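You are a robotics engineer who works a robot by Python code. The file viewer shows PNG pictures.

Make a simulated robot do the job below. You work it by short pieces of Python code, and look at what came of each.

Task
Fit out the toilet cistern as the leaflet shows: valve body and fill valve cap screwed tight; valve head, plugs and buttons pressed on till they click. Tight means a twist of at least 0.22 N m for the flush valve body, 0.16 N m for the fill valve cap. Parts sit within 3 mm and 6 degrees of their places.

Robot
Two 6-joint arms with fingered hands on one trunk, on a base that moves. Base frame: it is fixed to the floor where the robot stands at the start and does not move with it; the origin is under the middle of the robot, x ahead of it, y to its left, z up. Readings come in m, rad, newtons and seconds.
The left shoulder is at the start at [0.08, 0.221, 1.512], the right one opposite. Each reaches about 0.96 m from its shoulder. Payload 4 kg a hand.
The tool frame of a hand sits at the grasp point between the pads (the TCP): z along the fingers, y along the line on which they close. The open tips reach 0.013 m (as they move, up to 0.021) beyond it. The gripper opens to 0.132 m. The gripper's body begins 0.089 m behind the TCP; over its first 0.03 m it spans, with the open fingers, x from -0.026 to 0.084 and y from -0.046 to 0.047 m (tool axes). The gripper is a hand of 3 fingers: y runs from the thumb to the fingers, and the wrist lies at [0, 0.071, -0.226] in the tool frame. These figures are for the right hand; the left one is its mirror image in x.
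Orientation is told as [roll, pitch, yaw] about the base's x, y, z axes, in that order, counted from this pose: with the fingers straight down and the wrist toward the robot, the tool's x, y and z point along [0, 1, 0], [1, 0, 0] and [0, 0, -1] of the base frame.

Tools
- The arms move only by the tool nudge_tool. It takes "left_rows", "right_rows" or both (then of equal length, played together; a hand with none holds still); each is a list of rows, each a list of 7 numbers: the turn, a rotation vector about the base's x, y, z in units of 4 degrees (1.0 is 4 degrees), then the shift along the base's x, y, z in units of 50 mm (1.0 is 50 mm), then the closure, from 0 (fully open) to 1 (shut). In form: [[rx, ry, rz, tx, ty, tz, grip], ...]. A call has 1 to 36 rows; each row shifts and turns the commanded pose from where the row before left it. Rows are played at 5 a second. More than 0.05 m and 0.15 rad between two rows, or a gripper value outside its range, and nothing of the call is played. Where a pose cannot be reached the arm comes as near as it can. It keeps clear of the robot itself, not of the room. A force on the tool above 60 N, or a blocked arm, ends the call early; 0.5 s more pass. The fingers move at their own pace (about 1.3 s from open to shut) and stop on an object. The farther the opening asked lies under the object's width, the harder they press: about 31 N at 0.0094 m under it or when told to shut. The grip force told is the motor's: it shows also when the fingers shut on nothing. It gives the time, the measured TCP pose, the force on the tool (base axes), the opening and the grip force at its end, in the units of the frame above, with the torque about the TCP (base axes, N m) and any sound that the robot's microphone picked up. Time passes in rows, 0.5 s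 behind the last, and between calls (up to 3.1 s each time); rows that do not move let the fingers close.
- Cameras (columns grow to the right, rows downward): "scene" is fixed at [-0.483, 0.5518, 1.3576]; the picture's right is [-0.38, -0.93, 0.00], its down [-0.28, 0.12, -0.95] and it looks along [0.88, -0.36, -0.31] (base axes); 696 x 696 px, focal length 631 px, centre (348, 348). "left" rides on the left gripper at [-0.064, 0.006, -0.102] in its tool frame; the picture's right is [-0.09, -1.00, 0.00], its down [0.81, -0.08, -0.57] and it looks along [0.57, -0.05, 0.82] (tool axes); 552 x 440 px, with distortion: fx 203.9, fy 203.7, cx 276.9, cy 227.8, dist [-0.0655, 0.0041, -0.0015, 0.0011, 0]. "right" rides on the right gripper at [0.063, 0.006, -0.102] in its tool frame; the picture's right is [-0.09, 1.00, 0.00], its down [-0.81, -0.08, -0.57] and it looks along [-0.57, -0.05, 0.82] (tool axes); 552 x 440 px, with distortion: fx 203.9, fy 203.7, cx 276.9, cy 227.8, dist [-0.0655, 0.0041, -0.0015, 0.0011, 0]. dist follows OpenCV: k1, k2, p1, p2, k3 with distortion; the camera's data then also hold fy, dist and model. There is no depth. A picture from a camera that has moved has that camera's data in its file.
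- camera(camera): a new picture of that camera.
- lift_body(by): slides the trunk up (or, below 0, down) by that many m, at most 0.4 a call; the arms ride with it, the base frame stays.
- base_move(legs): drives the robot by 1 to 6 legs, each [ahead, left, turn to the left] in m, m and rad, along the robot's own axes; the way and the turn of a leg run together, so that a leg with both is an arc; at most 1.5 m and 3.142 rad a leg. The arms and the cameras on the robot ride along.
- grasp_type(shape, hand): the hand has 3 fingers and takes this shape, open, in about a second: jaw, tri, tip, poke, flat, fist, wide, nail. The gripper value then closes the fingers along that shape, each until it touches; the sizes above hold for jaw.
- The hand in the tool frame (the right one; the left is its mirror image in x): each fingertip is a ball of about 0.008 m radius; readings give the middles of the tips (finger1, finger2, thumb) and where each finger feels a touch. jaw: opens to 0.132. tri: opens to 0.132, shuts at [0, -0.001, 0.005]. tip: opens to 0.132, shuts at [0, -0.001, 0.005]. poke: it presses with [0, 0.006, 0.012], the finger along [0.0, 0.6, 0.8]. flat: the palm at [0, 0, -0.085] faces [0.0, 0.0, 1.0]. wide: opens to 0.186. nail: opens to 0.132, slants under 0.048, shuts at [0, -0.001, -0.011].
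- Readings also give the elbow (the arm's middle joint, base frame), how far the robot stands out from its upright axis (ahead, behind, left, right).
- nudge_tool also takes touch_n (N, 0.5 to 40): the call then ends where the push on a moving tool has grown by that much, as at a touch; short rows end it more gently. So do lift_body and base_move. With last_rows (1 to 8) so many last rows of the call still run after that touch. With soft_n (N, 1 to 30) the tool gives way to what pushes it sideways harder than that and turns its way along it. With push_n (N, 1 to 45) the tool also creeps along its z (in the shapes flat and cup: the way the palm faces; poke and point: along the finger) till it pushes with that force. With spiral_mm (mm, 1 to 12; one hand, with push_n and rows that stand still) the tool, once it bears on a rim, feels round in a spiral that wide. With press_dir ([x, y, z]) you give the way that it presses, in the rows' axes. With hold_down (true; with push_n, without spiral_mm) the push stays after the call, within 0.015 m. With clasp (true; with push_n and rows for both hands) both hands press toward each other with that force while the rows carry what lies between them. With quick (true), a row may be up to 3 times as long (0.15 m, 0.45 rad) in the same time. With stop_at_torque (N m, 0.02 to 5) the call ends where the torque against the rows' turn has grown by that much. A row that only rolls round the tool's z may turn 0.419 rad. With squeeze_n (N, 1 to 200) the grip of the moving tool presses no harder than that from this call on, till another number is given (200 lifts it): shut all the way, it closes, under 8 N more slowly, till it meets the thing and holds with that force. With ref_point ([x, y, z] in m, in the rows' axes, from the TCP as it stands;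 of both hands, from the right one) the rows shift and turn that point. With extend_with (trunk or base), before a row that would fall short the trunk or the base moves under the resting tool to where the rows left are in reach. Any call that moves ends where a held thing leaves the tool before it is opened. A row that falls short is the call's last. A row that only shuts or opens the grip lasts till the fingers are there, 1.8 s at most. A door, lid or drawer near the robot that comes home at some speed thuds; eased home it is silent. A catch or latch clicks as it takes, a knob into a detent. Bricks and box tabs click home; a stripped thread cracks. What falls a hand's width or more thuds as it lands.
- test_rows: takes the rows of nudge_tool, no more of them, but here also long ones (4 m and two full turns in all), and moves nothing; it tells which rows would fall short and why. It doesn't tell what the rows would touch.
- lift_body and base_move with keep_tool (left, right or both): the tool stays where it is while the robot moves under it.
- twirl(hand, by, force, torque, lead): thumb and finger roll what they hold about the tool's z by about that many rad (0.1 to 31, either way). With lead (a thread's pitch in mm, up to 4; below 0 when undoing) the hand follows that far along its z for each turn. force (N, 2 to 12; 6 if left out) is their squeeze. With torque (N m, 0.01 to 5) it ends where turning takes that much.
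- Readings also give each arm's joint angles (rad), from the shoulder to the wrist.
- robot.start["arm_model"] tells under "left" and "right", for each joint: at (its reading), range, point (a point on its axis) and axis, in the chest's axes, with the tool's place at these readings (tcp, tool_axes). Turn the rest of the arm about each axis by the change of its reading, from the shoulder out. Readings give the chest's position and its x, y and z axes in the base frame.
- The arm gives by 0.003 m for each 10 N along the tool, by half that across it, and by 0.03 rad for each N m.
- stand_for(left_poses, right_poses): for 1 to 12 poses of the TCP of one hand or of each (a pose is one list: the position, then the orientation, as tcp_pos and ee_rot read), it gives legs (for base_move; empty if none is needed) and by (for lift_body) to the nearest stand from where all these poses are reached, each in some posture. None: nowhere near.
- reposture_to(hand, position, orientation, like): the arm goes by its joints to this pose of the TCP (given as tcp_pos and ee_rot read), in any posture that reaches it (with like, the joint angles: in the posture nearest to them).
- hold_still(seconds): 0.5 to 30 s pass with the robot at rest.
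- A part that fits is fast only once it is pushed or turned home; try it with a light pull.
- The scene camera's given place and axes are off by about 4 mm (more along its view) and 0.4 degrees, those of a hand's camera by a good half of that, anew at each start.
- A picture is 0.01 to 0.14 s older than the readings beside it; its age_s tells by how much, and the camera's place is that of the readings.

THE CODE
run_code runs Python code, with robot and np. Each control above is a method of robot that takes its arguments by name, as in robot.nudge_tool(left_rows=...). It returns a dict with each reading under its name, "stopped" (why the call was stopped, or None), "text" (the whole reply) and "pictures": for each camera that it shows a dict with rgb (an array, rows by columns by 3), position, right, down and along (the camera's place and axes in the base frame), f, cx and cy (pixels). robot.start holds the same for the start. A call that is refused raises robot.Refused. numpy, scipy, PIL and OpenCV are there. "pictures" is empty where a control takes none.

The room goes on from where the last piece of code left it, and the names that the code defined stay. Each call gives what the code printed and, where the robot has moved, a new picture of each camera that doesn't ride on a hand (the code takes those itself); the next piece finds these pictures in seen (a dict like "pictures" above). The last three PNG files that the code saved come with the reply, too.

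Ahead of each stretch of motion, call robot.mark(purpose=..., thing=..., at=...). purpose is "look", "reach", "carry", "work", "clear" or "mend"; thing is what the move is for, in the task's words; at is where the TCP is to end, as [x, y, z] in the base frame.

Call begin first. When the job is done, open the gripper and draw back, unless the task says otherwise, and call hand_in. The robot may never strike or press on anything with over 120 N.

Request:
begin()

```text
The code runs in /workdir/runs/start0.
time: 0.0
left_tcp_pos: [0.5304, 0.6815, 1.0843]
left_ee_rot: [0.0, 0.001, 0.001]
left_force: [0.5, 0.1, 0.1]
left_moment: [0.05, 0.02, 0.01]
left_opening: 0.1322
left_grip_force: 0.1
left_shape: jaw
left_fingertips: [[-0.0121, 0.0738, 0.0055], [0.0126, 0.0736, 0.0052], [0.0002, -0.0756, 0.0048]]
left_joint angles: [0.73, 1.168, 0.0, 0.251, -0.475, -1.936, -0.784]
left_elbow: [0.3473, 0.4619, 1.3985]
right_tcp_pos: [0.5288, -0.6825, 1.0848]
right_ee_rot: [0.0, 0.002, 0.0]
right_force: [-0.4, 0.2, 0.4]
right_moment: [0.0, 0.04, -0.01]
right_opening: 0.1322
right_grip_force: 0.0
right_shape: jaw
right_fingertips: [[0.0124, 0.0739, 0.0048], [-0.012, 0.0738, 0.0045], [-0.0001, -0.0751, 0.004]]
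right_joint angles: [0.73, 1.204, 0.0, 0.176, -0.469, -1.902, -0.764]
right_elbow: [0.3502, -0.4623, 1.4118]
trunk travel left (down, up): [-0.765, 0.075]
robot x, y, heading: [-0.0002, 0.0008, 0.005]
stands out: [0.668, 0.29, 0.737, 0.737]
chest position: [0.0043, 0.0008, 1.5121]
chest axes: [[1.0, 0.0, -0.0034], [0.0, 1.0, 0.0], [0.0034, 0.0, 1.0]]
at 0 s; pictures: scene
```

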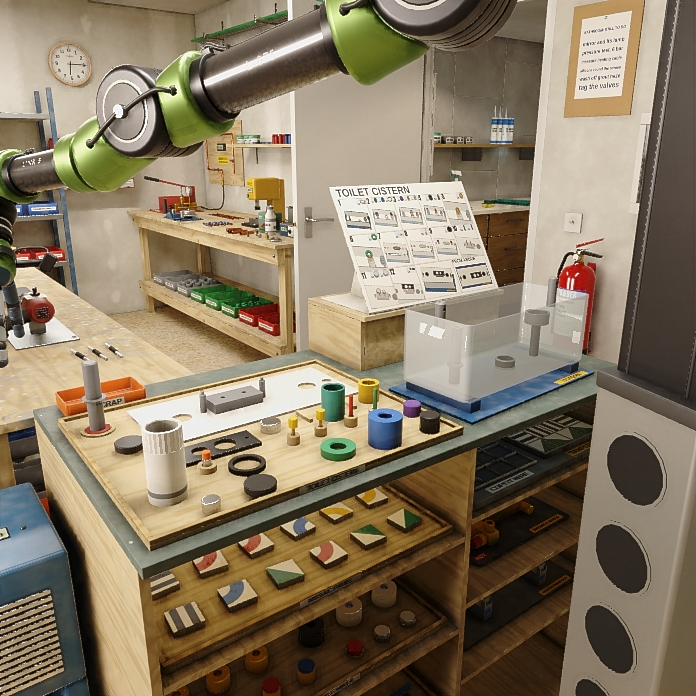

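```python
from PIL import Image
import json
print(robot.start.keys())
print(json.dumps(robot.start['arm_model'], default=lambda o: np.array(o).tolist()))
P={}
for c in ['scene','left','right']:
    r=robot.camera(camera=c)
    p=r['pictures'][c]; P[c]=p
    print(c,{k:v for k,v in p.items() if k!='rgb'})
sc=P['scene']['rgb']
Image.fromarray(sc[170:325,320:510]).resize((1330,1085),Image.LANCZOS).save('a.png')
Image.fromarray(np.hstack([P['left']['rgb'],P['right']['rgb']])).save('b.png')
Image.fromarray(sc[340:560,40:480]).resize((1760,880),Image.LANCZOS).save('c.png')
```

```text
dict_keys(['stopped', 'text', 'time', 'left_tcp_pos', 'left_ee_rot', 'left_force', 'left_moment', 'left_opening', 'left_grip_force', 'left_shape', 'left_fingertips', 'left_joint angles', 'left_elbow', 'right_tcp_pos', 'right_ee_rot', 'right_force', 'right_moment', 'right_opening', 'right_grip_force', 'right_shape', 'right_fingertips', 'right_joint angles', 'right_elbow', 'trunk travel left (down, up)', 'robot x, y, heading', 'stands out', 'chest position', 'chest axes', 'pictures', 'arm_model'])
{"left": {"at": [0.72972, 1.16832, 0.0, 0.2515, -0.4749, -1.93609, -0.78313], "range": [[-1.8675, 1.8675], [-1.15192, 2.16421], [0.0, 0.0], [0.03491, 2.56563], [-2.86234, 2.86234], [-2.00713, 2.00713], [-3.00197, 3.00197]], "point": [[0.0745, 0.2208, 0.104], [0.0749, 0.2208, 0.0004], [0.1522, 0.2898, -0.0434], [0.3435, 0.4607, -0.1107], [0.4201, 0.5291, -0.1644], [0.5916, 0.6823, -0.1988], [0.5469, 0.6823, -0.2527]], "axis": [[-0.0034, 0.0, 1.0], [0.6666, -0.7454, 0.0023], [0.0, 0.0, 0.0], [0.6666, -0.7454, 0.0023], [-0.7374, -0.659, 0.148], [0.5431, -0.7087, -0.4503], [0.6385, 0.0003, 0.7696]], "slides": [false, false, false, false, false, false, false], "tcp": [0.5221, 0.6823, -0.4248], "tool_axes": [[-0.0002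, 1.0, -0.0002], [1.0, 0.0002, 0.0056], [0.0056, -0.0002, -1.0]]}, "right": {"at": [0.72972, 1.20428, 0.0, 0.17663, -0.46862, -1.90154, -0.76445], "range": [[-1.8675, 1.8675], [-1.15192, 2.16421], [0.0, 0.0], [0.03491, 2.56563], [-2.86234, 2.86234], [-2.00713, 2.00713], [-3.00197, 3.00197]], "point": [[0.0745, -0.2208, 0.104], [0.0749, -0.2208, 0.0004], [0.1533, -0.2908, -0.0396], [0.3463, -0.4633, -0.0976], [0.4213, -0.5302, -0.1553], [0.5916, -0.6824, -0.1986], [0.5469, -0.6824, -0.2524]], "axis": [[0.0034, 0.0, -1.0], [-0.6666, -0.7454, -0.0023], [0.0, 0.0, 0.0], [-0.6666, -0.7454, -0.0023], [0.7326, -0.6547, -0.1861], [-0.5327, -0.7218, 0.4418], [-0.6386, 0.0003, -0.7695]], "slides": [false, false, false, false, false, false, false], "tcp": [0.5222, -0.6823, -0.4245], "tool_axes": [[0.0002, 1.0, 0.0003], [1.0, -0.0002, 0.0054], [0.0054, 0.0003, -1.0]]}}
scene {'position': array([-0.483 ,  0.5518,  1.3576]), 'right': array([-0.3798, -0.925 ,  0.    ]), 'down': array([-0.2822,  0.1159, -0.9523]), 'along': array([ 0.8809, -0.3617, -0.3051]), 'f': 630.6, 'cx': 348.0, 'cy': 348.0, 'age_s': 0.06}
left {'position': array([0.5358, 0.618 , 1.1859]), 'right': array([-9.957e-01, -9.340e-02,  5.000e-04]), 'down': array([-0.0761,  0.8144,  0.5753]), 'along': array([-0.0541,  0.5727, -0.8179]), 'f': 203.9, 'cx': 276.9, 'cy': 227.8, 'fy': 203.7, 'dist': array([-0.0655,  0.0041, -0.0015,  0.0011,  0.    ]), 'model': 'radial', 'age_s': 0.031}
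right {'position': array([ 0.5352, -0.6197,  1.1854]), 'right': array([ 0.9957, -0.0934, -0.002 ]), 'down': array([-0.0753, -0.8146,  0.5751]), 'along': array([-0.0552, -0.5725, -0.8181]), 'f': 203.9, 'cx': 276.9, 'cy': 227.8, 'fy': 203.7, 'dist': array([-0.0655,  0.0041, -0.0015,  0.0011,  0.    ]), 'model': 'radial', 'age_s': 0.049}
at 0 s; pictures: a.png, b.png, c.png
```

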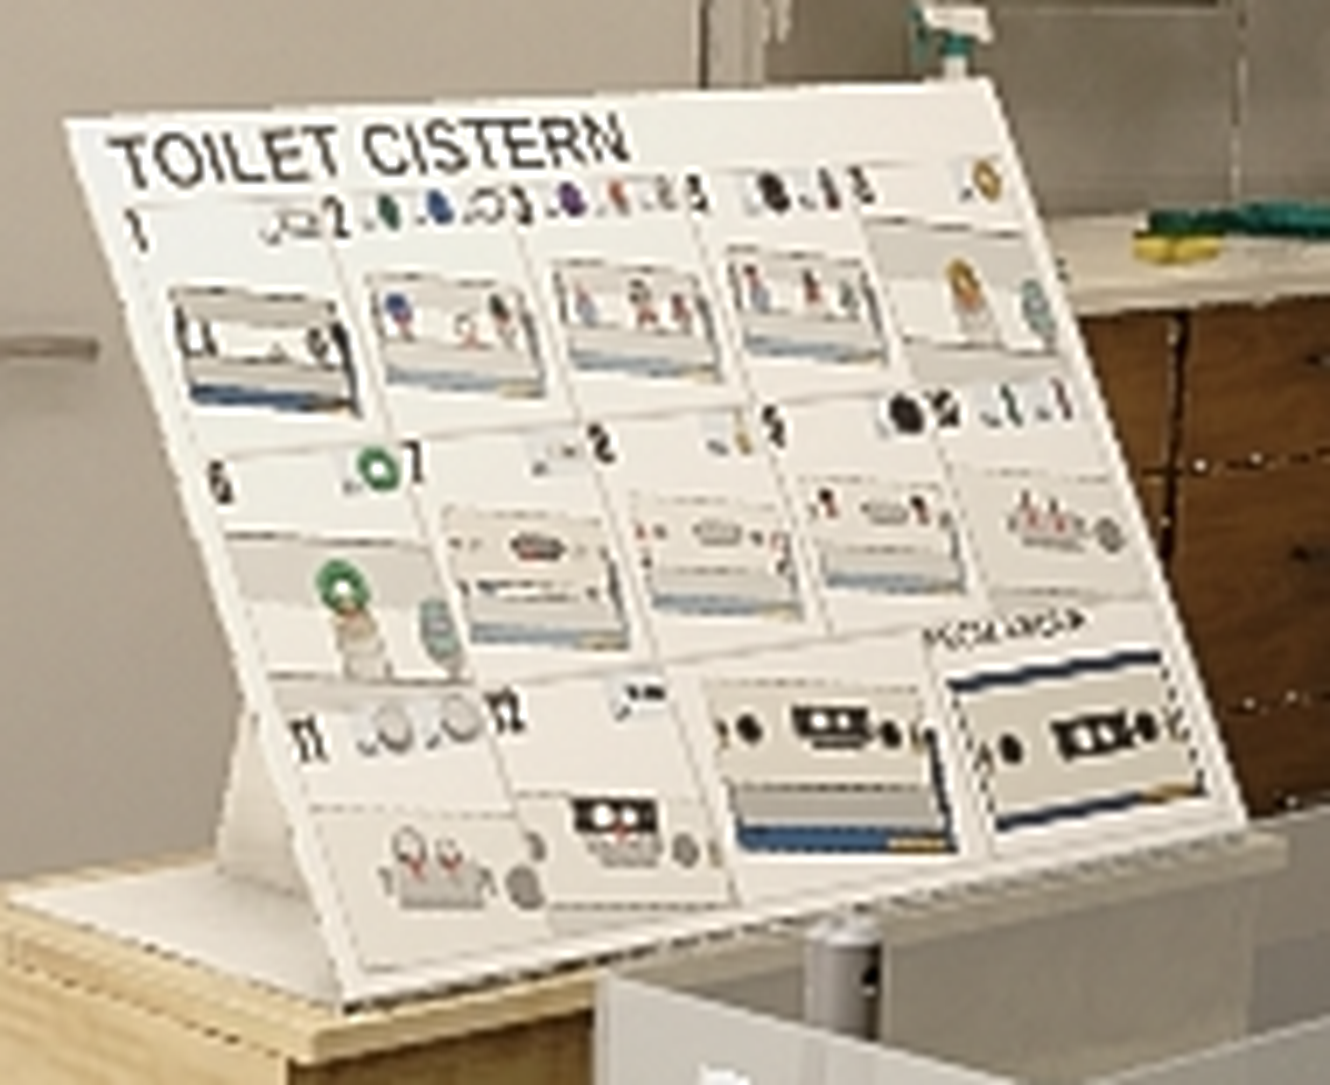

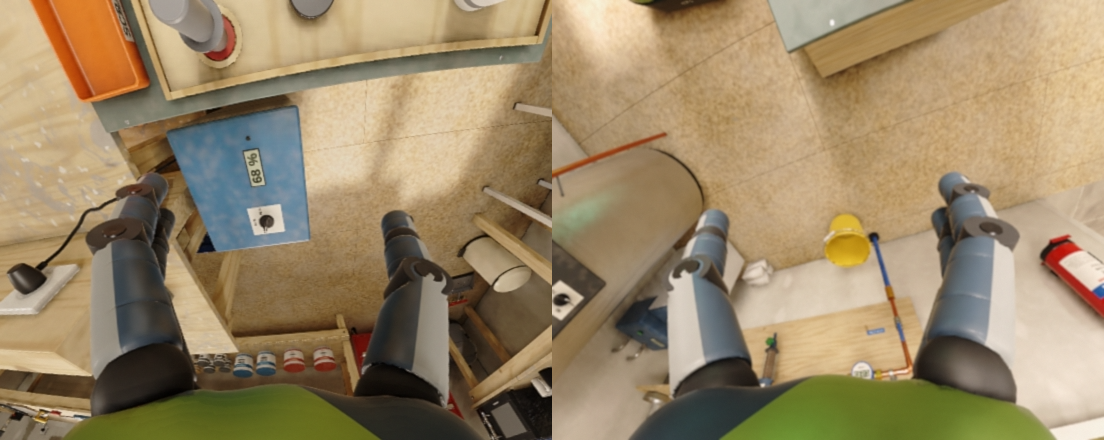

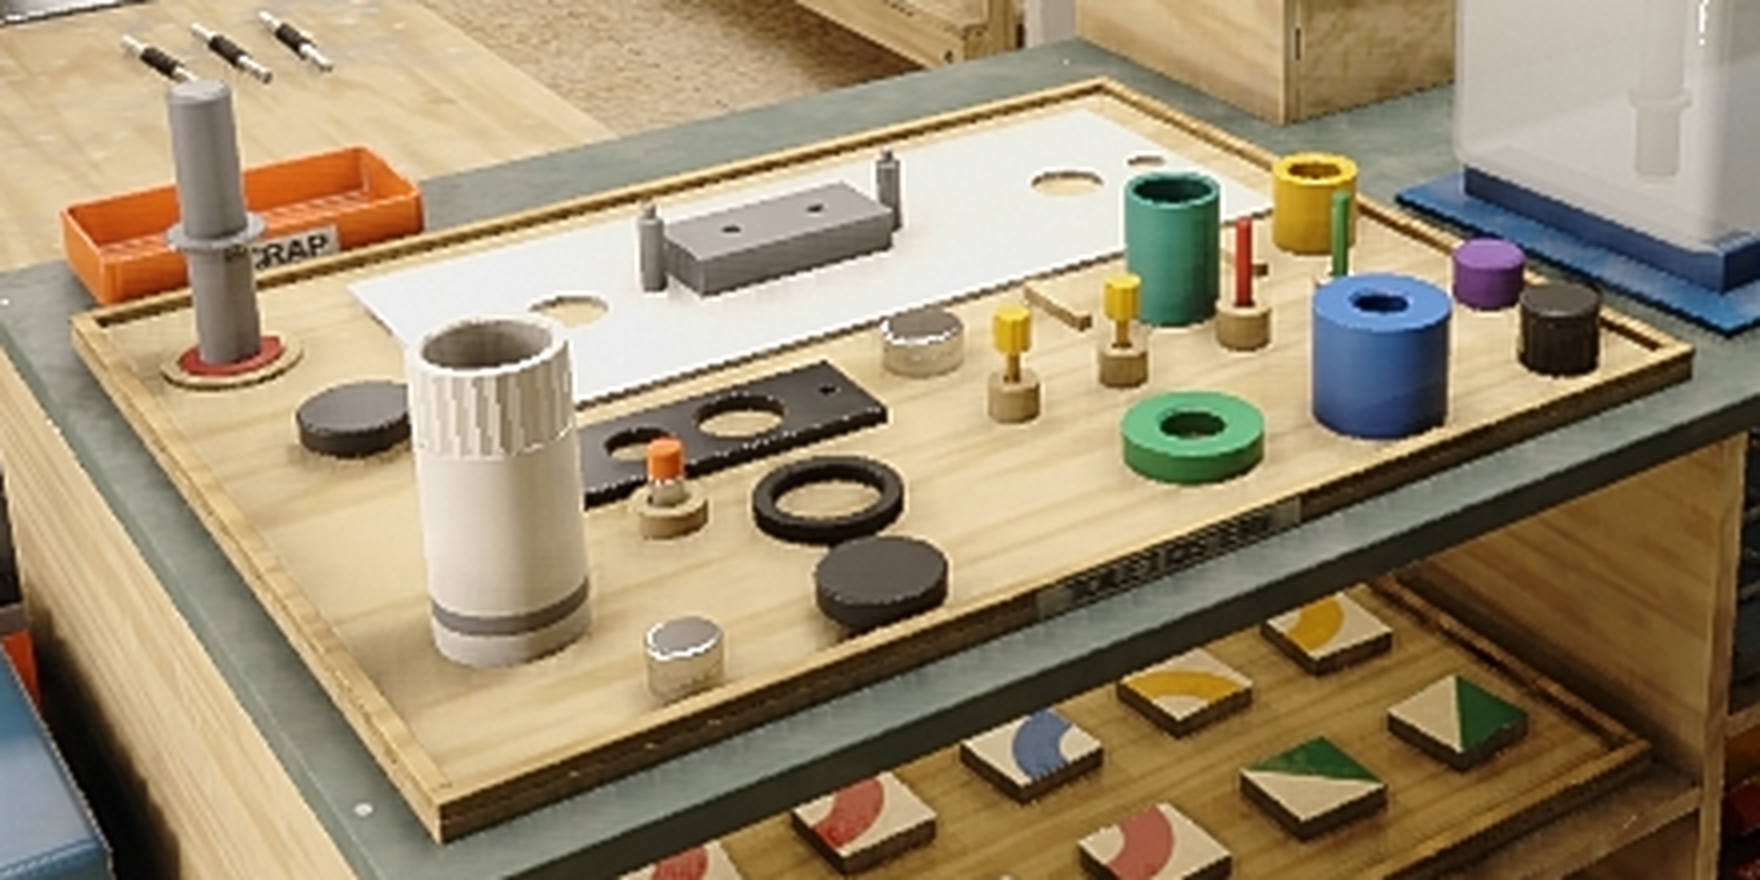

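```python
import cv2
from scipy.spatial.transform import Rotation as Rot
from scipy.optimize import least_squares
np.set_printoptions(precision=4,suppress=True,linewidth=160)
def Kd(p):
    K=np.array([[p['f'],0,p['cx']],[0,p.get('fy',p['f']),p['cy']],[0,0,1.]])
    return K,np.array(p.get('dist',np.zeros(5)),float)
def Rc(p):
    M=np.array([p['right'],p['down'],p['along']],float).T
    U,_,Vt=np.linalg.svd(M); return U@Vt
def ray(p,uv):
    K,d=Kd(p)
    n=cv2.undistortPointsIter(np.array([[uv]],float),K,d,None,None,(3,100,1e-9))[0,0]
    v=Rc(p)@np.array([n[0],n[1],1.]); return np.array(p['position'],float),v/np.linalg.norm(v)
def onz(p,uv,z):
    o,v=ray(p,uv); return o+v*(z-o[2])/v[2]
def proj(p,X):
    X=np.atleast_2d(np.array(X,float)); K,d=Kd(p)
    Xc=(X-np.array(p['position']))@Rc(p)
    uv,_=cv2.projectPoints(Xc,np.zeros(3),np.zeros(3),K,d); return uv[:,0,:].squeeze()
def tri(*obs):
    A=np.zeros((3,3));b=np.zeros(3);rs=[]
    for p,uv in obs:
        o,v=ray(p,uv);M=np.eye(3)-np.outer(v,v);A+=M;b+=M@o;rs.append((o,M))
    X=np.linalg.solve(A,b); return X,[round(float(np.linalg.norm(M@(X-o))),4) for o,M in rs]
from PIL import ImageDraw
def crop(p,x0,y0,x1,y1,s,name=None,grid=True,pts=None):
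    rgb=p['rgb'] if isinstance(p,dict) else p
    im=Image.fromarray(rgb).crop((x0,y0,x1,y1)).resize((int((x1-x0)*s),int((y1-y0)*s)),Image.BICUBIC)
    d=ImageDraw.Draw(im)
    if grid:
        st=10 if (x1-x0)<=160 else (20 if (x1-x0)<=320 else 50)
        for x in range((x0//st+1)*st,x1,st):
            X=(x-x0+.5)*s; d.line([X,0,X,8],fill=(255,0,0)); d.text((X+2,8),str(x),fill=(255,0,0))
        for y in range((y0//st+1)*st,y1,st):
            Y=(y-y0+.5)*s; d.line([0,Y,8,Y],fill=(255,0,0)); d.text((10,Y-5),str(y),fill=(255,0,0))
    if pts is not None:
        for u,v in np.atleast_2d(pts):
            X=(u-x0+.5)*s;Y=(v-y0+.5)*s; d.ellipse([X-1.5,Y-1.5,X+1.5,Y+1.5],fill=(255,0,255))
    if name: im.save(name)
    return im
S0=P['scene'];L0=P['left'];R0=P['right']
crop(S0,380,265,610,430,7,'a.png')
crop(L0,60,0,552,160,3.5,'b.png')
print(tri((S0,(141,569)),(L0,(546,45))))
print(tri((S0,(33,411)),(L0,(108,131))))
print(tri((S0,(128.5,443)),(L0,(311,0))))
print(tri((S0,(59,420)),(L0,(166,98))))
```

```text
(array([0.2015, 0.529 , 0.878 ]), [0.0099, 0.0099])
(array([0.7809, 0.6872, 0.8723]), [0.0004, 0.0004])
(array([0.5092, 0.5319, 0.8981]), [0.003, 0.003])
(array([0.6757, 0.6378, 0.8888]), [0.0005, 0.0005])
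at 0 s; pictures: a.png, b.png
```

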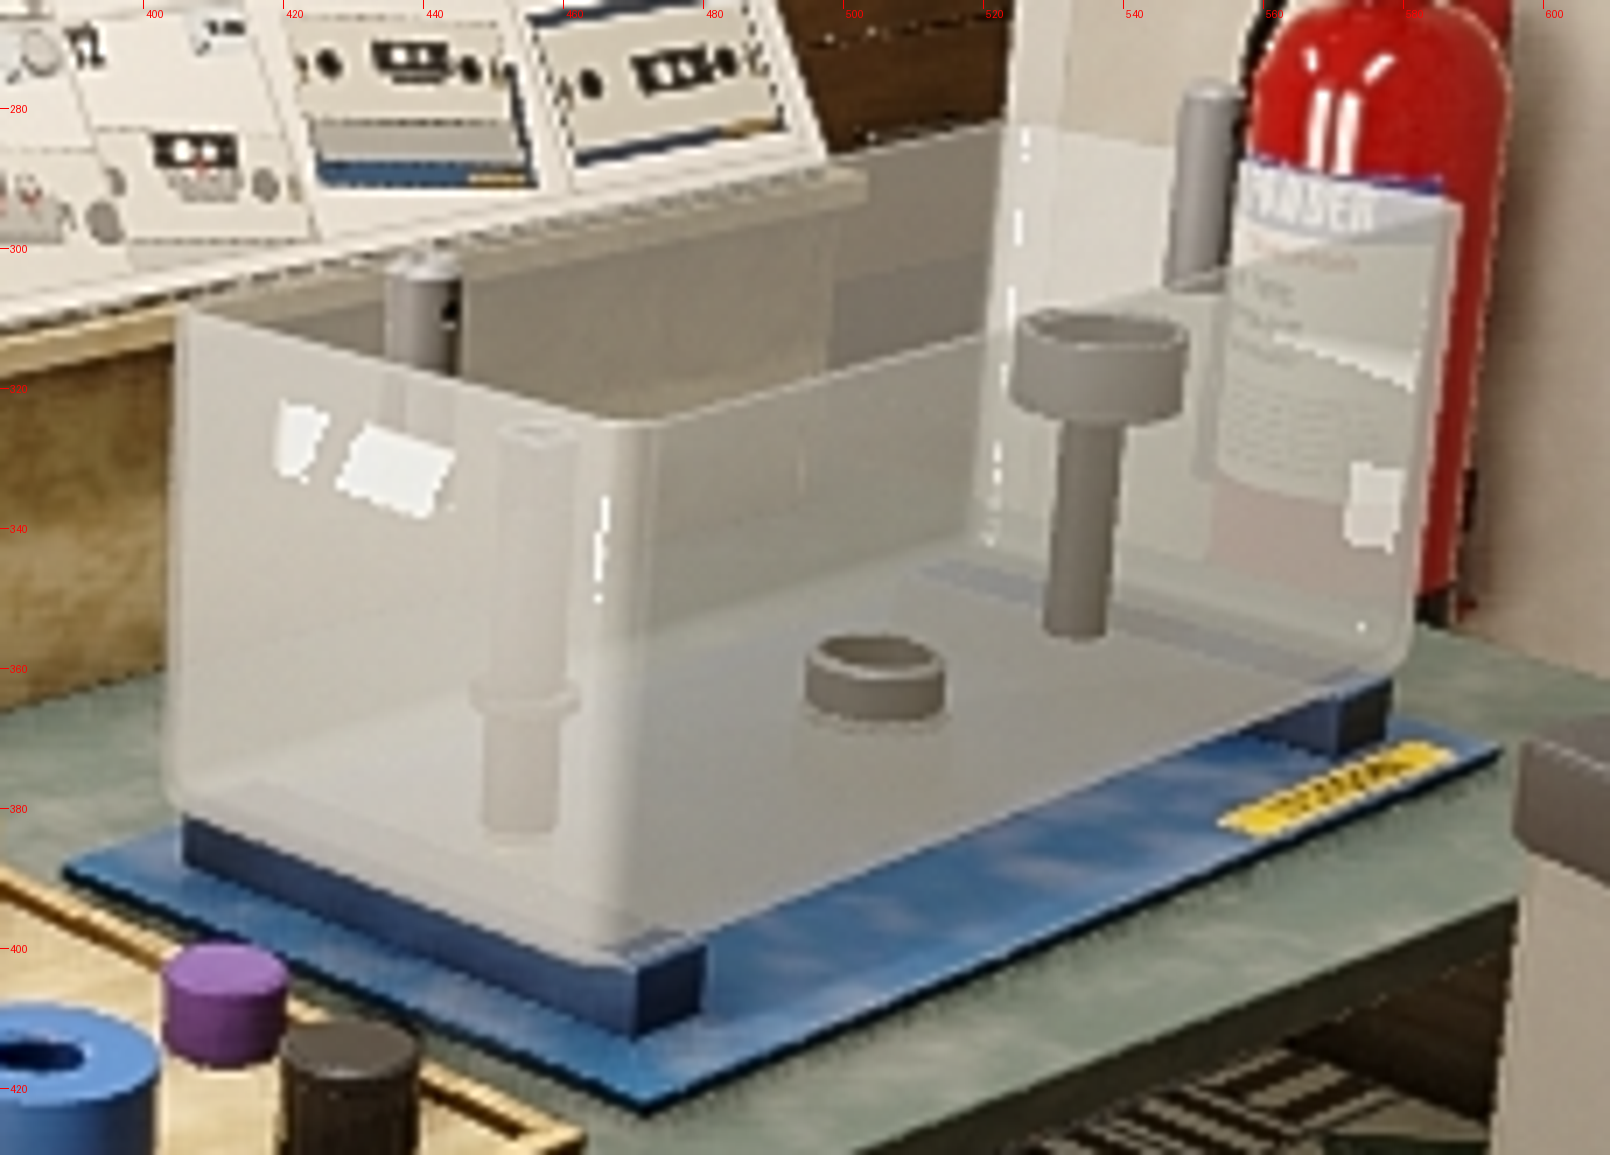

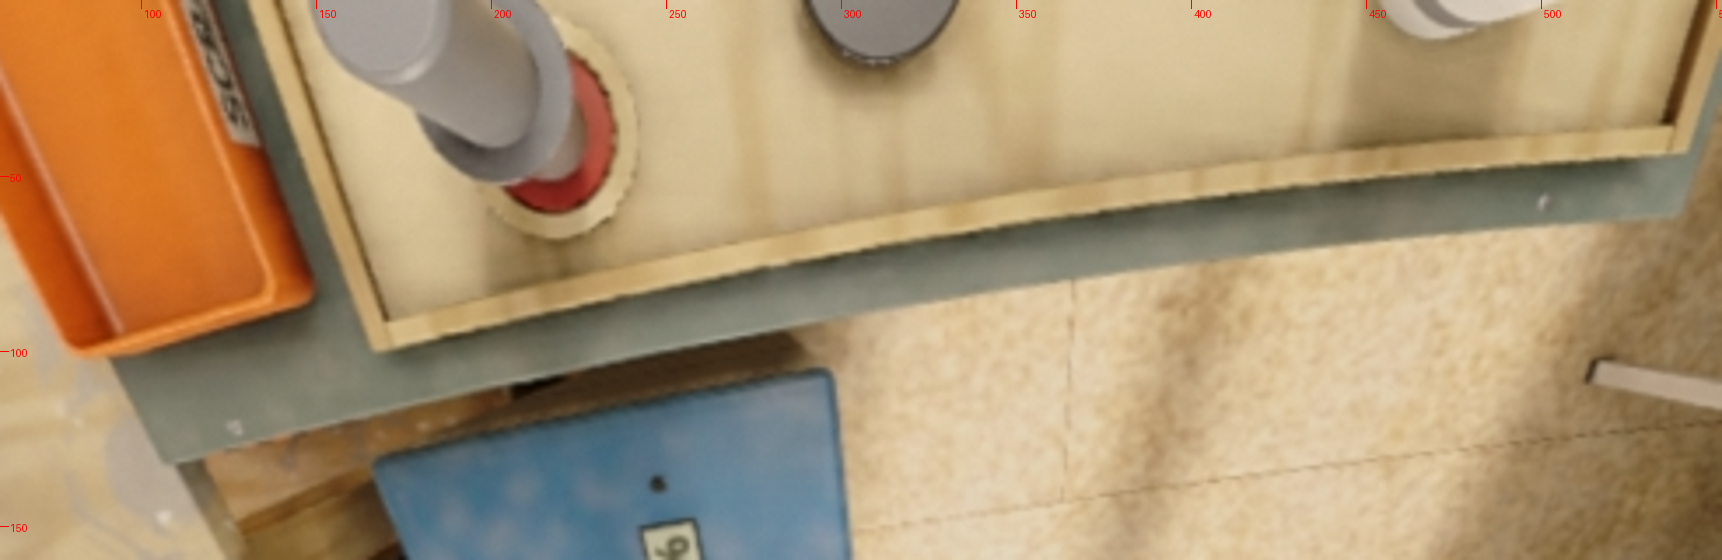

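```python
def cc(x,y,x0,y0,s): return (x0+x/s-.5,y0+y/s-.5)
print('table corner',tri((S0,(141,569)),(L0,cc(1680,213,60,0,3.5))))
print('tray corner',tri((S0,cc(441,806,40,340,4)),(L0,cc(1688,151,60,0,3.5))))
for n,(x,y,z) in dict(tc1=(1105,78,.888),tc2=(1692,350,.888),tc3=(441,806,.888),tc4=(73,318,.888),body=(512,630,.878),valve=(230,355,.882),plug1=(355,432,.878),plug2=(883,597,.878),gask=(828,508,.878),
   btnS=(685,675,.878),btnL=(922,355,.878),gfloat=(1192,452,.878),blue=(1380,408,.878),teal=(1172,308,.878),yellow=(1315,238,.878),purple=(1488,292,.878),black=(1560,355,.878),
   pin1=(1013,408,.878),pin2=(1122,375,.878),red=(1244,338,.878),orange=(671,520,.878),lid1=(349,289,.885),lid2=(1090,110,.885),lid3=(1270,210,.885)).items():
    print(n,onz(S0,cc(x,y,40,340,4),z))
for n,(x,y,z) in dict(m1=(63,872,.876),m2=(645,1103,.876),m3=(1503,745,.876),r1=(637,1037,.876),r2=(183,865,.876),r3=(1390,742,.876),outlet=(875,705,.90),post=(520,825,.90),fill=(1075,632,.90)).items():
    print(n,onz(S0,cc(x,y,380,265,7),z))
print('box',onz(S0,(365,370),.872),onz(S0,(309,349),.872))
```

```text
table corner (array([0.1984, 0.5372, 0.8779]), [0.0015, 0.0015])
tray corner (array([0.2264, 0.5239, 0.8947]), [0.0005, 0.0005])
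tc1 [0.8241 0.0958 0.888 ]
tc2 [ 0.3763 -0.0182  0.888 ]
tc3 [0.2365 0.5239 0.888 ]
tc4 [0.6833 0.6396 0.888 ]
body [0.352  0.4889 0.878 ]
valve [0.6285 0.5755 0.882 ]
plug1 [0.5374 0.5296 0.878 ]
plug2 [0.3238 0.3599 0.878 ]
gask [0.3979 0.3625 0.878 ]
btnS [0.2989 0.437  0.878 ]
btnL [0.5206 0.2902 0.878 ]
gfloat [0.3878 0.2129 0.878 ]
blue [0.3951 0.124  0.878 ]
teal [0.5261 0.1686 0.878 ]
yellow [0.5787 0.0723 0.878 ]
purple [0.4867 0.0239 0.878 ]
black [0.4125 0.0269 0.878 ]
pin1 [0.4545 0.2687 0.878 ]
pin2 [0.4673 0.2147 0.878 ]
red [0.4827 0.1504 0.878 ]
orange [0.4116 0.4213 0.878 ]
lid1 [0.6776 0.5218 0.885 ]
lid2 [0.783  0.1194 0.885 ]
lid3 [0.6056 0.0852 0.885 ]
m1 [0.6165 0.0093 0.876 ]
m2 [ 0.4102 -0.0598  0.876 ]
m3 [ 0.5411 -0.467   0.876 ]
r1 [ 0.4477 -0.0815  0.876 ]
r2 [ 0.6081 -0.0263  0.876 ]
r3 [ 0.5571 -0.4354  0.876 ]
outlet [ 0.5936 -0.261   0.9   ]
post [ 0.5449 -0.1027  0.9   ]
fill [ 0.6292 -0.3652  0.9   ]
box [0.7526 0.0026 0.872 ] [0.9487 0.0698 0.872 ]
at 0 s; pictures: none, as the robot has not moved
```

```python
AM=robot.start['arm_model']
def fk(h,q):
    m=AM[h];T=np.eye(4)
    Ts=[]
    for i in range(7):
        a=np.array(m['axis'][i]);
        if np.linalg.norm(a)>.5:
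            a=a/np.linalg.norm(a);p=np.array(m['point'][i]);R=Rot.from_rotvec(a*(q[i]-m['at'][i])).as_matrix()
            G=np.eye(4);G[:3,:3]=R;G[:3,3]=p-R@p;T=T@G
        Ts.append(T)
    pos=T[:3,:3]@np.array(m['tcp'])+T[:3,3];R=T[:3,:3]@np.array(m['tool_axes']).T
    el=Ts[1][:3,:3]@np.array(m['point'][3])+Ts[1][:3,3]
    return pos,R,el
RD=np.array([[0,1,0],[1,0,0],[0,0,-1.]]).T
def rpy2R(r): return Rot.from_euler('xyz',r).as_matrix()@RD
def R2rpy(R): return Rot.from_matrix(R@RD.T).as_euler('xyz')
def yawR(deg): return rpy2R([0,0,np.radians(deg)])
ST=dict(robot.start)
def chest(st=None):
    st=st or ST; return np.array(st['chest position']),np.array(st['chest axes']).T
def ik(h,pos,R,q0=None,ch=None):
    cp,cR=ch if ch is not None else chest()
    pl=cR.T@(np.array(pos)-cp);Rl=cR.T@R
    rg=np.array(AM[h]['range']);idx=[0,1,3,4,5,6]
    q0=np.array(ST[h+'_joint angles'] if q0 is None else q0,float)
    def f(x):
        q=np.zeros(7);q[idx]=x;p,Rr,_=fk(h,q)
        return np.r_[p-pl,0.2*Rot.from_matrix(Rr@Rl.T).as_rotvec()]
    s=least_squares(f,np.clip(q0[idx],rg[idx,0]+1e-4,rg[idx,1]-1e-4),bounds=(rg[idx,0],rg[idx,1]),max_nfev=60)
    q=np.zeros(7);q[idx]=s.x
    return q,float(np.linalg.norm(s.fun))
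# leaflet
obs=[cc(65,120,320,170,7),cc(988,80,320,170,7),cc(1245,828,320,170,7),cc(345,1008,320,170,7)]
o,v=ray(S0,(365.5,320));t=(0.7526-o[0])/v[0];zb=(o+v*t)[2];print('box top',zb)
def leaf(x):
    c=np.array([x[0],x[1],zb+.004]);a=x[2];b=x[3]
    u=np.array([np.sin(a),-np.cos(a),0]);w=np.array([np.cos(a)*np.cos(b),np.sin(a)*np.cos(b),np.sin(b)])
    return np.array([c+w*x[5],c+w*x[5]+u*x[4],c+u*x[4],c])
s=least_squares(lambda x:(proj(S0,leaf(x))-obs).ravel(),[.8,0,.25,1,.4,.3]);print(s.x,s.fun);LF=leaf(s.x);print(LF)
for h,pos in [('right',[.58,-.26,1.05]),('right',[.4,.15,.9]),('left',[.4,.3,.9]),('left',[.58,-.2,1.05])]:
    print(h,pos)
    for sg in (1,-1):
        q=None
        for y in range(0,361,30):
            q,e=ik(h,pos,yawR(sg*y),q)
            print('  ',sg*y,q.round(2),round(e,3))
            if e>.02 and y>60:break
```

```text
box top 0.9898150947194584
[ 0.7886 -0.0218  0.2645  1.062   0.4463  0.3127] [-0.0998  0.1853  0.0899 -0.2114 -0.0812  0.1091  0.0917 -0.0978]
[[ 0.9357  0.018   1.2669]
 [ 1.0523 -0.4128  1.2669]
 [ 0.9053 -0.4526  0.9938]
 [ 0.7886 -0.0218  0.9938]]
right [0.58, -0.26, 1.05]
   0 [ 0.07  1.14  0.    0.03 -0.05 -2.01 -0.08] 0.073
   30 [ 0.02  1.15  0.    0.03 -0.36 -2.01 -0.58] 0.072
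   60 [-0.04  1.15  0.    0.03 -0.59 -1.91 -1.  ] 0.085
   90 [-0.07  1.14  0.    0.03 -0.72 -1.69 -1.41] 0.107
   0 [ 0.07  1.14  0.    0.03 -0.05 -2.01 -0.08] 0.073
   -30 [ 0.12  1.15  0.    0.03  0.27 -2.01  0.44] 0.072
   -60 [ 0.19  1.15  0.    0.03  0.53 -1.96  0.87] 0.08
   -90 [ 0.22  1.14  0.    0.03  0.69 -1.76  1.29] 0.1
right [0.4, 0.15, 0.9]
   0 [-0.76  0.46  0.    1.02  0.5  -1.98  0.84] 0.0
   30 [-0.82  0.63  0.    0.69  0.21 -2.01  0.32] 0.019
   60 [-0.88  0.68  0.    0.61 -0.12 -2.01 -0.18] 0.02
   90 [-0.94  0.49  0.    0.97 -0.43 -2.01 -0.71] 0.004
   120 [-0.99  0.39  0.    1.13 -0.64 -1.82 -1.18] 0.0
   150 [-1.    0.28  0.    1.3  -0.7  -1.54 -1.61] 0.0
   180 [-0.98  0.18  0.    1.43 -0.6  -1.24 -2.07] 0.0
   210 [-0.91  0.11  0.    1.51 -0.3  -0.99 -2.67] 0.0
   240 [-0.95  0.08  0.    1.53 -0.18 -0.89 -3.  ] 0.049
   0 [-0.76  0.46  0.    1.02  0.5  -1.98  0.84] 0.0
   -30 [-0.72  0.36  0.    1.18  0.67 -1.75  1.3 ] 0.0
   -60 [-0.71  0.25  0.    1.34  0.69 -1.46  1.73] 0.0
   -90 [-0.75  0.16  0.    1.46  0.54 -1.16  2.22] 0.0
   -120 [-0.82  0.1   0.    1.53  0.18 -0.95  2.87] 0.0
   -150 [-0.72  0.07  0.    1.53  0.24 -0.86  3.  ] 0.073
left [0.4, 0.3, 0.9]
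   0 [ 0.19  0.82  0.    0.03 -0.13 -1.96 -0.17] 0.107
   30 [ 0.29  0.82  0.    0.03  0.15 -1.95  0.2 ] 0.107
   60 [ 0.39  0.81  0.    0.03  0.42 -1.88  0.57] 0.116
   90 [ 0.47  0.8   0.    0.03  0.64 -1.74  0.91] 0.131
   0 [ 0.19  0.82  0.    0.03 -0.13 -1.96 -0.17] 0.107
   -30 [ 0.1   0.81  0.    0.03 -0.4  -1.89 -0.54] 0.115
   -60 [ 0.01  0.8   0.    0.03 -0.62 -1.76 -0.89] 0.13
   -90 [-0.05  0.78  0.    0.03 -0.78 -1.57 -1.23] 0.151
left [0.58, -0.2, 1.05]
   0 [-0.64  1.15  0.    0.21  0.41 -1.85  0.65] 0.018
   30 [-0.6   1.14  0.    0.21  0.62 -1.67  1.08] 0.001
   60 [-0.59  1.21  0.    0.03  0.73 -1.35  1.44] 0.02
   90 [-0.6   1.21  0.    0.03  0.68 -1.08  1.9 ] 0.043
   0 [-0.64  1.15  0.    0.21  0.41 -1.85  0.65] 0.018
   -30 [-0.68  1.15  0.    0.21  0.11 -1.95  0.17] 0.027
   -60 [-0.73  1.15  0.    0.21 -0.22 -1.93 -0.33] 0.025
   -90 [-0.78  1.14  0.    0.21 -0.49 -1.8  -0.8 ] 0.013
   -120 [-0.8   1.22  0.    0.03 -0.67 -1.52 -1.16] 0.005
   -150 [-0.81  1.21  0.    0.03 -0.73 -1.27 -1.58] 0.028
at 0 s; pictures: none, as the robot has not moved
```

```python
def ikb(h,pos,R,ch=None,q0=None):
    cp,cR=ch if ch is not None else chest()
    best=None
    seeds=[q0] if q0 is not None else []
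    pl=cR.T@(np.array(pos)-cp);sg=1 if h=='left' else -1
    az=np.arctan2(pl[1]-sg*.22,pl[0]-.075)*sg
    for q7 in (0,2,-2): seeds.append([az,.5,0,1.2,0.3*np.sign(q7),-1.5,q7])
    for s in seeds:
        q,e=ik(h,pos,R,s,ch)
        if best is None or e<best[1]: best=(q,e)
        if e<1e-4:break
    return best
def mkch(x,y,hd,z): return np.array([x+.0043*np.cos(hd),y+.0043*np.sin(hd),z]),Rot.from_euler('z',hd).as_matrix()
T=dict(post=[.545,-.103,1.13],out=[.594,-.261,.91],outH=[.594,-.261,1.2],fill=[.63,-.365,1.06],valve=[.6285,.5755,.99],valveH=[.6285,.5755,1.08],body=[.352,.489,.97],lid=[.68,.29,.9],black=[.41,.027,.895],btn=[.3,.437,.89],plug=[.537,.53,.89])
a=np.radians(15)
for u,z in [(-.25,1.512),(-.25,1.40)]:
    ch=mkch(-u*np.sin(a),u*np.cos(a),a,z);print('u',u,'z',z,ch[0])
    for n,pos in T.items():
        print('%7s'%n,''.join('#' if ikb('left',pos,yawR(y),ch)[1]<1e-3 else '.' for y in range(-177,183,15)))
print('        yaws',list(range(-177,183,15)))
```

```text
u -0.25 z 1.512 [ 0.0689 -0.2404  1.512 ]
   post #####.............#####.
    out #######.......########.#
   outH ####.............#####.#
   fill ######........########.#
  valve ........................
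 valveH ........................
   body ####.########.......####
    lid ####....................
  black .#######.........#######
    btn ####.#########.....#####
   plug ........................
u -0.25 z 1.4 [ 0.0689 -0.2404  1.4   ]
   post ##...................##.
    out ######.........#######.#
   outH ##.................###.#
   fill #####..#.......#######.#
  valve ........................
 valveH ........................
   body ####.######...........##
    lid ########............####
  black .######............#####
    btn ####.#######..........##
   plug ###.###.................
        yaws [-177, -162, -147, -132, -117, -102, -87, -72, -57, -42, -27, -12, 3, 18, 33, 48, 63, 78, 93, 108, 123, 138, 153, 168]
at 0 s; pictures: none, as the robot has not moved
```

```python
crop(R0,0,0,552,110,3,'a.png')
for uv in [(85,0),(100,10),(150,6),(168,0)]:
    print(uv,onz(R0,uv,0.0),onz(R0,uv,0.3))
print(onz(R0,(236,51),.875),onz(R0,(271,77),0),onz(R0,(460,0),0))
crop(S0,480,350,696,696,3,'b.png')
```

```text
(85, 0) [-0.2714 -0.1607  0.    ] [-0.0673 -0.2769  0.3   ]
(100, 10) [-0.2164 -0.2085  0.    ] [-0.0262 -0.3126  0.3   ]
(150, 6) [ 0.0178 -0.2381 -0.    ] [ 0.1487 -0.3347  0.3   ]
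(168, 0) [ 0.1032 -0.2316  0.    ] [ 0.2125 -0.3298  0.3   ]
[ 0.4894 -0.5753  0.875 ] [ 0.5087 -0.5684  0.    ] [ 1.3544 -0.3244  0.    ]
at 0 s; pictures: a.png, b.png
```

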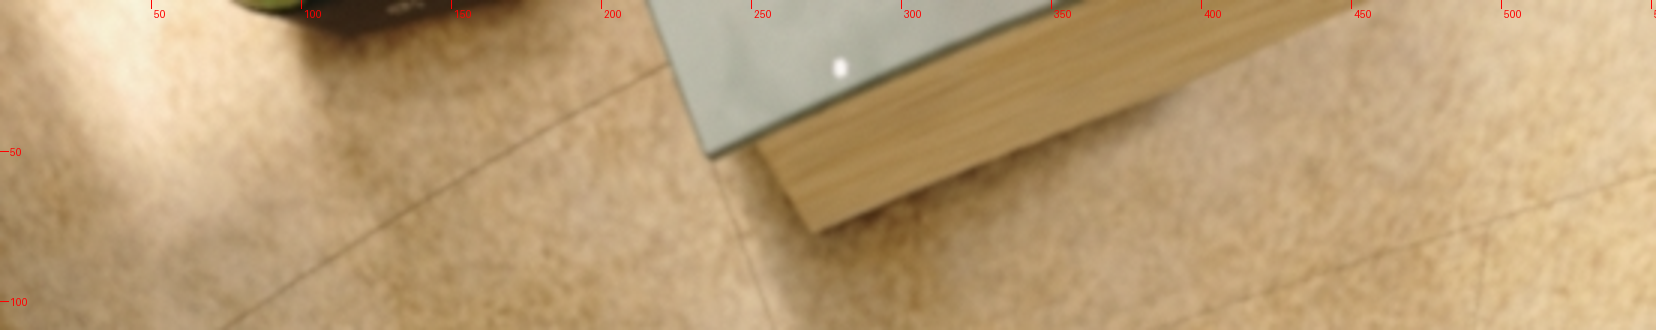

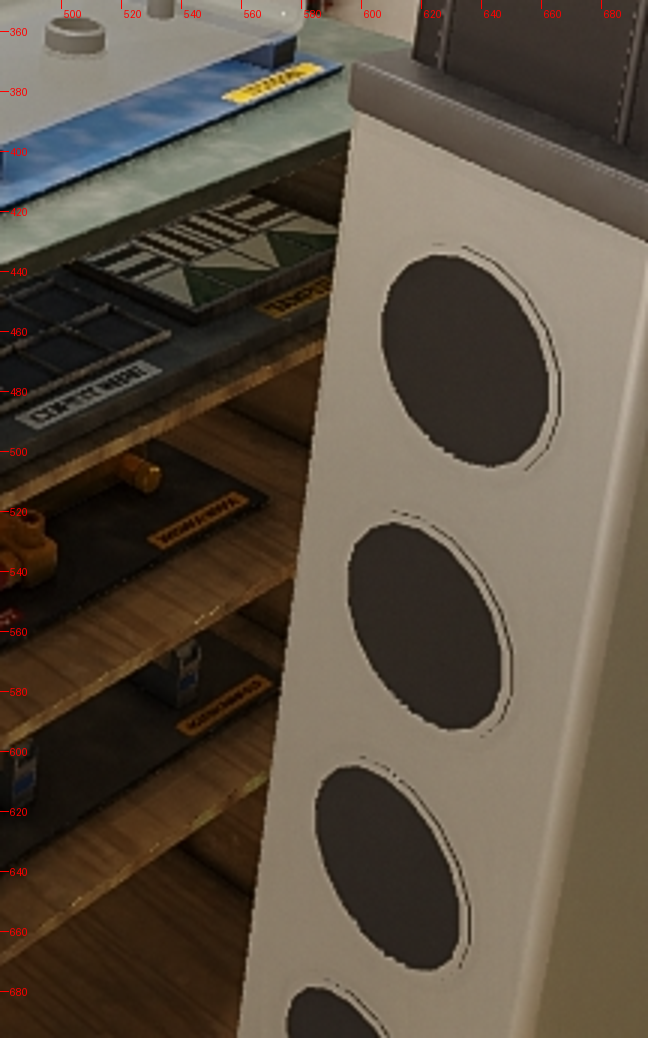

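```python
LOG=[]
def upd(r,show=True):
    global ST
    ST={**ST,**{k:v for k,v in r.items() if k!='pictures'}};LOG.append({k:v for k,v in r.items() if k!='pictures'})
    if show:
        ex=[l for l in r['text'].split('\n') if not l.startswith(('left_','right_','chest','stands','robot x','trunk','time'))]
        print('t',r.get('time'),'pos',np.array(ST['left_tcp_pos']),'rpy',np.degrees(ST['left_ee_rot']).round(2),'F',ST['left_force'],'M',ST['left_moment'],'open',ST['left_opening'],'gf',ST['left_grip_force'],'| stopped:',r.get('stopped'),'|',' '.join(ex))
    return r
robot.mark(purpose='reach',thing='stand between the parts tray and the cistern',at=[0.385,0.60,1.085])
r=upd(robot.base_move(legs=[[0.024,-0.198,0.262]]))
print(r['text'])
```

```text
t 2.2 pos [0.385  0.6027 1.0843] rpy [ 0.11  0.11 14.9 ] F [-0.2, -0.3, -0.3] M [-0.03, 0.04, -0.02] open 0.1322 gf 0.1 | stopped: None | 
time: 2.2
left_tcp_pos: [0.385, 0.6027, 1.0843]
left_ee_rot: [0.002, 0.002, 0.26]
left_force: [-0.2, -0.3, -0.3]
left_moment: [-0.03, 0.04, -0.02]
left_opening: 0.1322
left_grip_force: 0.1
left_shape: jaw
left_fingertips: [[-0.0121, 0.0738, 0.0055], [0.0126, 0.0736, 0.0052], [0.0002, -0.0756, 0.0048]]
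left_joint angles: [0.73, 1.171, 0.0, 0.244, -0.475, -1.934, -0.78]
left_elbow: [0.2665, 0.343, 1.4025]
right_tcp_pos: [0.7396, -0.714, 1.0837]
right_ee_rot: [0.002, 0.004, 0.261]
right_force: [-0.5, 0.3, -0.3]
right_moment: [0.03, -0.02, -0.02]
right_opening: 0.1322
right_grip_force: 0.1
right_shape: jaw
right_fingertips: [[0.0124, 0.0739, 0.0048], [-0.012, 0.0738, 0.0045], [-0.0001, -0.0751, 0.004]]
right_joint angles: [0.73, 1.197, 0.0, 0.192, -0.471, -1.909, -0.768]
right_elbow: [0.5079, -0.5483, 1.4084]
trunk travel left (down, up): [-0.765, 0.075]
robot x, y, heading: [0.0525, -0.1935, 0.261]
stands out: [0.668, 0.29, 0.735, 0.739]
chest position: [0.0565, -0.1924, 1.5133]
chest axes: [[0.9657, 0.2595, -0.0036], [-0.2595, 0.9657, 0.0014], [0.0038, -0.0004, 1.0]]
at 2 s; pictures: scene
```

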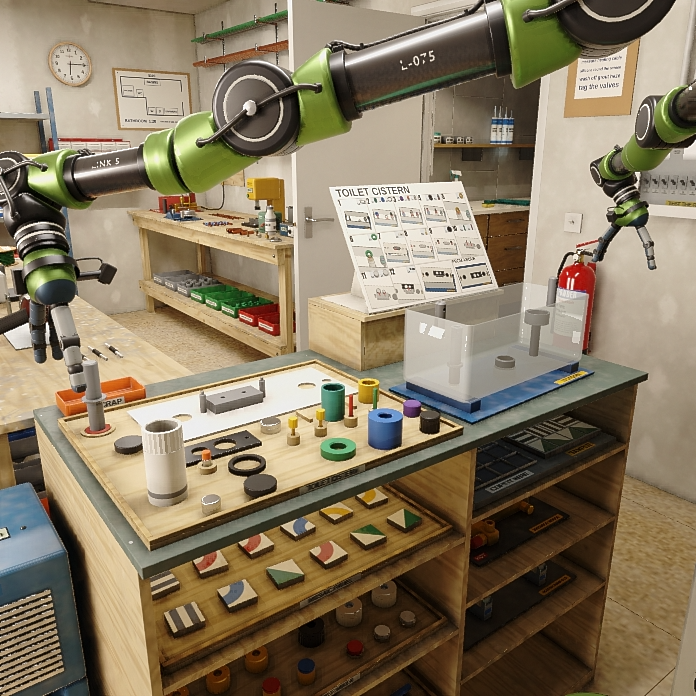

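```python
import pickle
PICS={}
def snap(name,cam='left'):
    r=robot.camera(camera=cam);p=dict(r['pictures'][cam])
    p['tcp']=np.array(ST['left_tcp_pos']);p['rot']=np.array(ST['left_ee_rot']);p['tips']=np.array(ST['left_fingertips']);p['cmd']=CMD.copy() if 'CMD' in globals() else None
    PICS[name]=p;return p
# pose = [x,y,z,roll,pitch,yaw] (deg, yaw unwrapped)
CMD=np.r_[ST['left_tcp_pos'],np.degrees(ST['left_ee_rot'])];GRIP=0.0
def PR(p): return rpy2R(np.radians(p[3:6]))
def sync():
    global CMD
    m=np.r_[ST['left_tcp_pos'],np.degrees(ST['left_ee_rot'])]
    m[5]+=360*np.round((CMD[5]-m[5])/360);CMD=m
def plan(wps,start=None,v=0.04,w=8.0,smooth=True,acc=2):
    start=CMD if start is None else start
    W=[np.r_[start[:6],GRIP]]
    for p in wps:
        p=list(p)
        if len(p)==3: p=p+list(W[-1][3:6])
        if len(p)==4: p=p[:3]+[0,0,p[3]]
        if len(p)==6: p=p+[W[-1][6]]
        W.append(np.array(p,float))
    W=np.array(W)
    def dist(a,b): return max(np.linalg.norm(a[:3]-b[:3])/v,np.degrees(Rot.from_matrix(PR(a)@PR(b).T).magnitude())/w,1e-6)
    D=[W[0]]
    for a,b in zip(W[:-1],W[1:]):
        for t in np.linspace(0,1,41)[1:]: D.append(a+(b-a)*t)
    D=np.array(D);s=np.r_[0,np.cumsum([dist(a,b) for a,b in zip(D[:-1],D[1:])])]
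    L=s[-1];n=max(1,int(np.ceil(L+(acc if L>2 else L*.7))))
    sp=np.minimum(1,np.minimum(np.arange(1,n+1),np.arange(n,0,-1))/(acc+1.));ss=np.r_[0,np.cumsum(sp)]/sp.sum()*L
    Q=np.array([np.interp(ss,s,D[:,k]) for k in range(7)]).T
    if smooth and n>3:
        Q2=Q.copy();Q2[2:-2]=.25*Q[1:-3]+.5*Q[2:-2]+.25*Q[3:-1];Q=Q2
    return Q
def torows(Q):
    rows=[]
    for a,b in zip(Q[:-1],Q[1:]):
        rv=np.degrees(Rot.from_matrix(PR(b)@PR(a).T).as_rotvec())/4
        rows.append([float(x) for x in np.r_[rv,(b[:3]-a[:3])/.05,np.clip(b[6],0,1)]])
    return rows
def test(wps,**k):
    rows=torows(plan(wps,**k));print(len(rows),'rows')
    r=robot.test_rows(left_rows=rows[:36]);print(r['text'])
def go(wps,v=0.04,w=8.0,smooth=True,acc=2,hold=0,**kw):
    global CMD,GRIP
    Q=plan(wps,v=v,w=w,smooth=smooth,acc=acc);rows=torows(Q)+[[0]*6+[float(Q[-1][6])]]*hold
    nch=int(np.ceil(len(rows)/36));sz=int(np.ceil(len(rows)/nch))
    for i in range(0,len(rows),sz):
        r=robot.nudge_tool(left_rows=rows[i:i+sz],**kw);upd(r,show=(i+sz>=len(rows) or bool(r['stopped'])))
        if r['stopped']: break
    CMD=Q[-1][:6].copy();GRIP=float(Q[-1][6])
    if r['stopped'] or any(k in kw for k in ('push_n','soft_n')): sync()
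    else:
        e=np.array(ST['left_tcp_pos'])-CMD[:3];er=np.degrees(Rot.from_matrix(rpy2R(ST['left_ee_rot'])@PR(CMD).T).as_rotvec())
        print('   err mm',(e*1e3).round(1),'deg',er.round(2),'q',ST['left_joint angles'],'chest z',ST['chest position'][2])
    return r
# camera in tool frame
Rt0=rpy2R(robot.start['left_ee_rot']);CAMR=Rt0.T@Rc(L0);CAMP=Rt0.T@(L0['position']-np.array(robot.start['left_tcp_pos']));print(CAMR.T,CAMP)
def campose(cpos,look,down):
    look=np.array(look,float);look/=np.linalg.norm(look);d=np.array(down,float);d-=look*(d@look);d/=np.linalg.norm(d)
    Rcam=np.array([np.cross(d,look),d,look]).T;R=Rcam@CAMR.T
    return np.r_[np.array(cpos)-R@CAMP,np.degrees(R2rpy(R))]
lc=LF.mean(0);lu=(LF[0]-LF[1]);lu/=np.linalg.norm(lu);lw=(LF[0]-LF[3]);lw/=np.linalg.norm(lw);ln=np.cross(lw,lu);print(lc,ln)
for off in (.09,-.06):
  for ang in (0,30,60,90,120,150):
    d=-lw*np.cos(np.radians(ang))+lu*np.sin(np.radians(ang))
    p=campose(lc+lu*off+ln*.18,-ln,d);q,e=ikb('left',p[:3],PR(p));print(off,ang,p.round(3),q.round(2),round(e,3),fk('left',q)[2].round(2))
```

```text
[[-0.0924 -0.9957  0.0005]
 [ 0.8145 -0.0759 -0.5752]
 [ 0.5728 -0.0527  0.818 ]] [-0.0635  0.0052 -0.1016]
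[ 0.9205 -0.2173  1.1303] [-0.843  -0.2283  0.4871]
0.09 0 [  0.849  -0.143   1.165 -95.987  -5.275 105.675] [-0.57  0.56  0.    0.92  2.31 -0.16 -0.88] 0.0 [ 0.27  0.09 -0.3 ]
0.09 30 [  0.85   -0.146   1.165 -92.435 -31.189  89.661] [-0.48  0.53  0.    1.11  0.84 -0.57  0.22] 0.0 [ 0.27  0.12 -0.3 ]
0.09 60 [  0.849  -0.149   1.163 -75.345 -54.282  62.905] [-0.42  0.61  0.    1.15  0.53 -1.04  0.12] 0.0 [ 0.3   0.12 -0.28]
0.09 90 [  0.848  -0.15    1.16  -26.437 -63.543   5.348] [-0.43  0.76  0.    1.05  0.25 -1.39 -0.1 ] 0.0 [ 0.34  0.1  -0.24]
0.09 120 [  0.846  -0.15    1.157  12.7   -48.214 -42.6  ] [-0.48  0.96  0.    0.8  -0.08 -1.56 -0.37] 0.0 [ 0.37  0.07 -0.18]
0.09 150 [  0.845  -0.148   1.155  24.349 -23.772 -64.494] [-0.56  1.27  0.    0.21 -0.46 -1.45 -0.55] 0.005 [ 0.39  0.02 -0.07]
-0.06 0 [  0.888  -0.288   1.165 -95.987  -5.275 105.675] [-0.75  0.98  0.    0.21  0.02  0.34  1.44] 0.029 [ 0.32 -0.01 -0.18]
-0.06 30 [  0.889  -0.291   1.165 -92.435 -31.189  89.661] [-0.68  1.01  0.    0.21  1.69 -0.22 -0.65] 0.002 [ 0.34  0.01 -0.16]
-0.06 60 [  0.888  -0.293   1.163 -75.345 -54.282  62.905] [-0.63  0.96  0.    0.5   0.49 -0.67  0.17] 0.0 [ 0.34  0.03 -0.18]
-0.06 90 [  0.887  -0.295   1.16  -26.437 -63.543   5.348] [-0.63  1.19  0.    0.21  0.2  -0.92  0.  ] 0.009 [ 0.37  0.01 -0.1 ]
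-0.06 120 [  0.886  -0.295   1.157  12.7   -48.214 -42.6  ] [-0.66  1.24  0.    0.21 -0.12 -1.16 -0.16] 0.038 [ 0.36 -0.   -0.08]
-0.06 150 [  0.884  -0.293   1.155  24.349 -23.772 -64.494] [-0.71  1.26  0.    0.21 -0.45 -1.3  -0.38] 0.069 [ 0.35 -0.02 -0.08]
at 2 s; pictures: none, as the robot has not moved
```

```python
TA=np.radians(14.7)
def uw(u,w,z): return [w*np.cos(TA)-u*np.sin(TA),w*np.sin(TA)+u*np.cos(TA),z]
snap('s0')
d=-lw*np.cos(np.radians(75))+lu*np.sin(np.radians(75))
LA=campose(lc+lu*.10+ln*.18,-ln,d);LB=campose(lc-lu*.04+ln*.18,-ln,d);print(LA,LB)
W1=uw(.27,.53,1.12)+[0,-10,15];W2=uw(.07,.57,1.12)+[0,-15,15]
test([W1,W2,LA,LB])
```

```text
[  0.8462  -0.14     1.1616 -55.0821 -61.9807  38.2687] [  0.8828  -0.2751   1.1616 -55.0821 -61.9807  38.2687]
28 rows
left hand would fall short: row 1, 2, 3, 4, 5, 6, 7, 8, 9, 10, 11, 12, 13, 14, 15, 16, 17, 18, 19, 20, 21, 22, 23, 24, 25, 26, 27, 28 (row 1: joint 5 at its end (1 is at the shoulder); short by 0.008 m and 0.0 rad; another posture of the arm reaches the last pose; with extend_with the robot looks for a place from which the rows are in reach)
left fingertips at the last pose, as now bent (base frame): [[0.909, -0.268, 1.231], [0.914, -0.246, 1.221], [0.856, -0.3, 1.095]]
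at 2 s; pictures: scene
```

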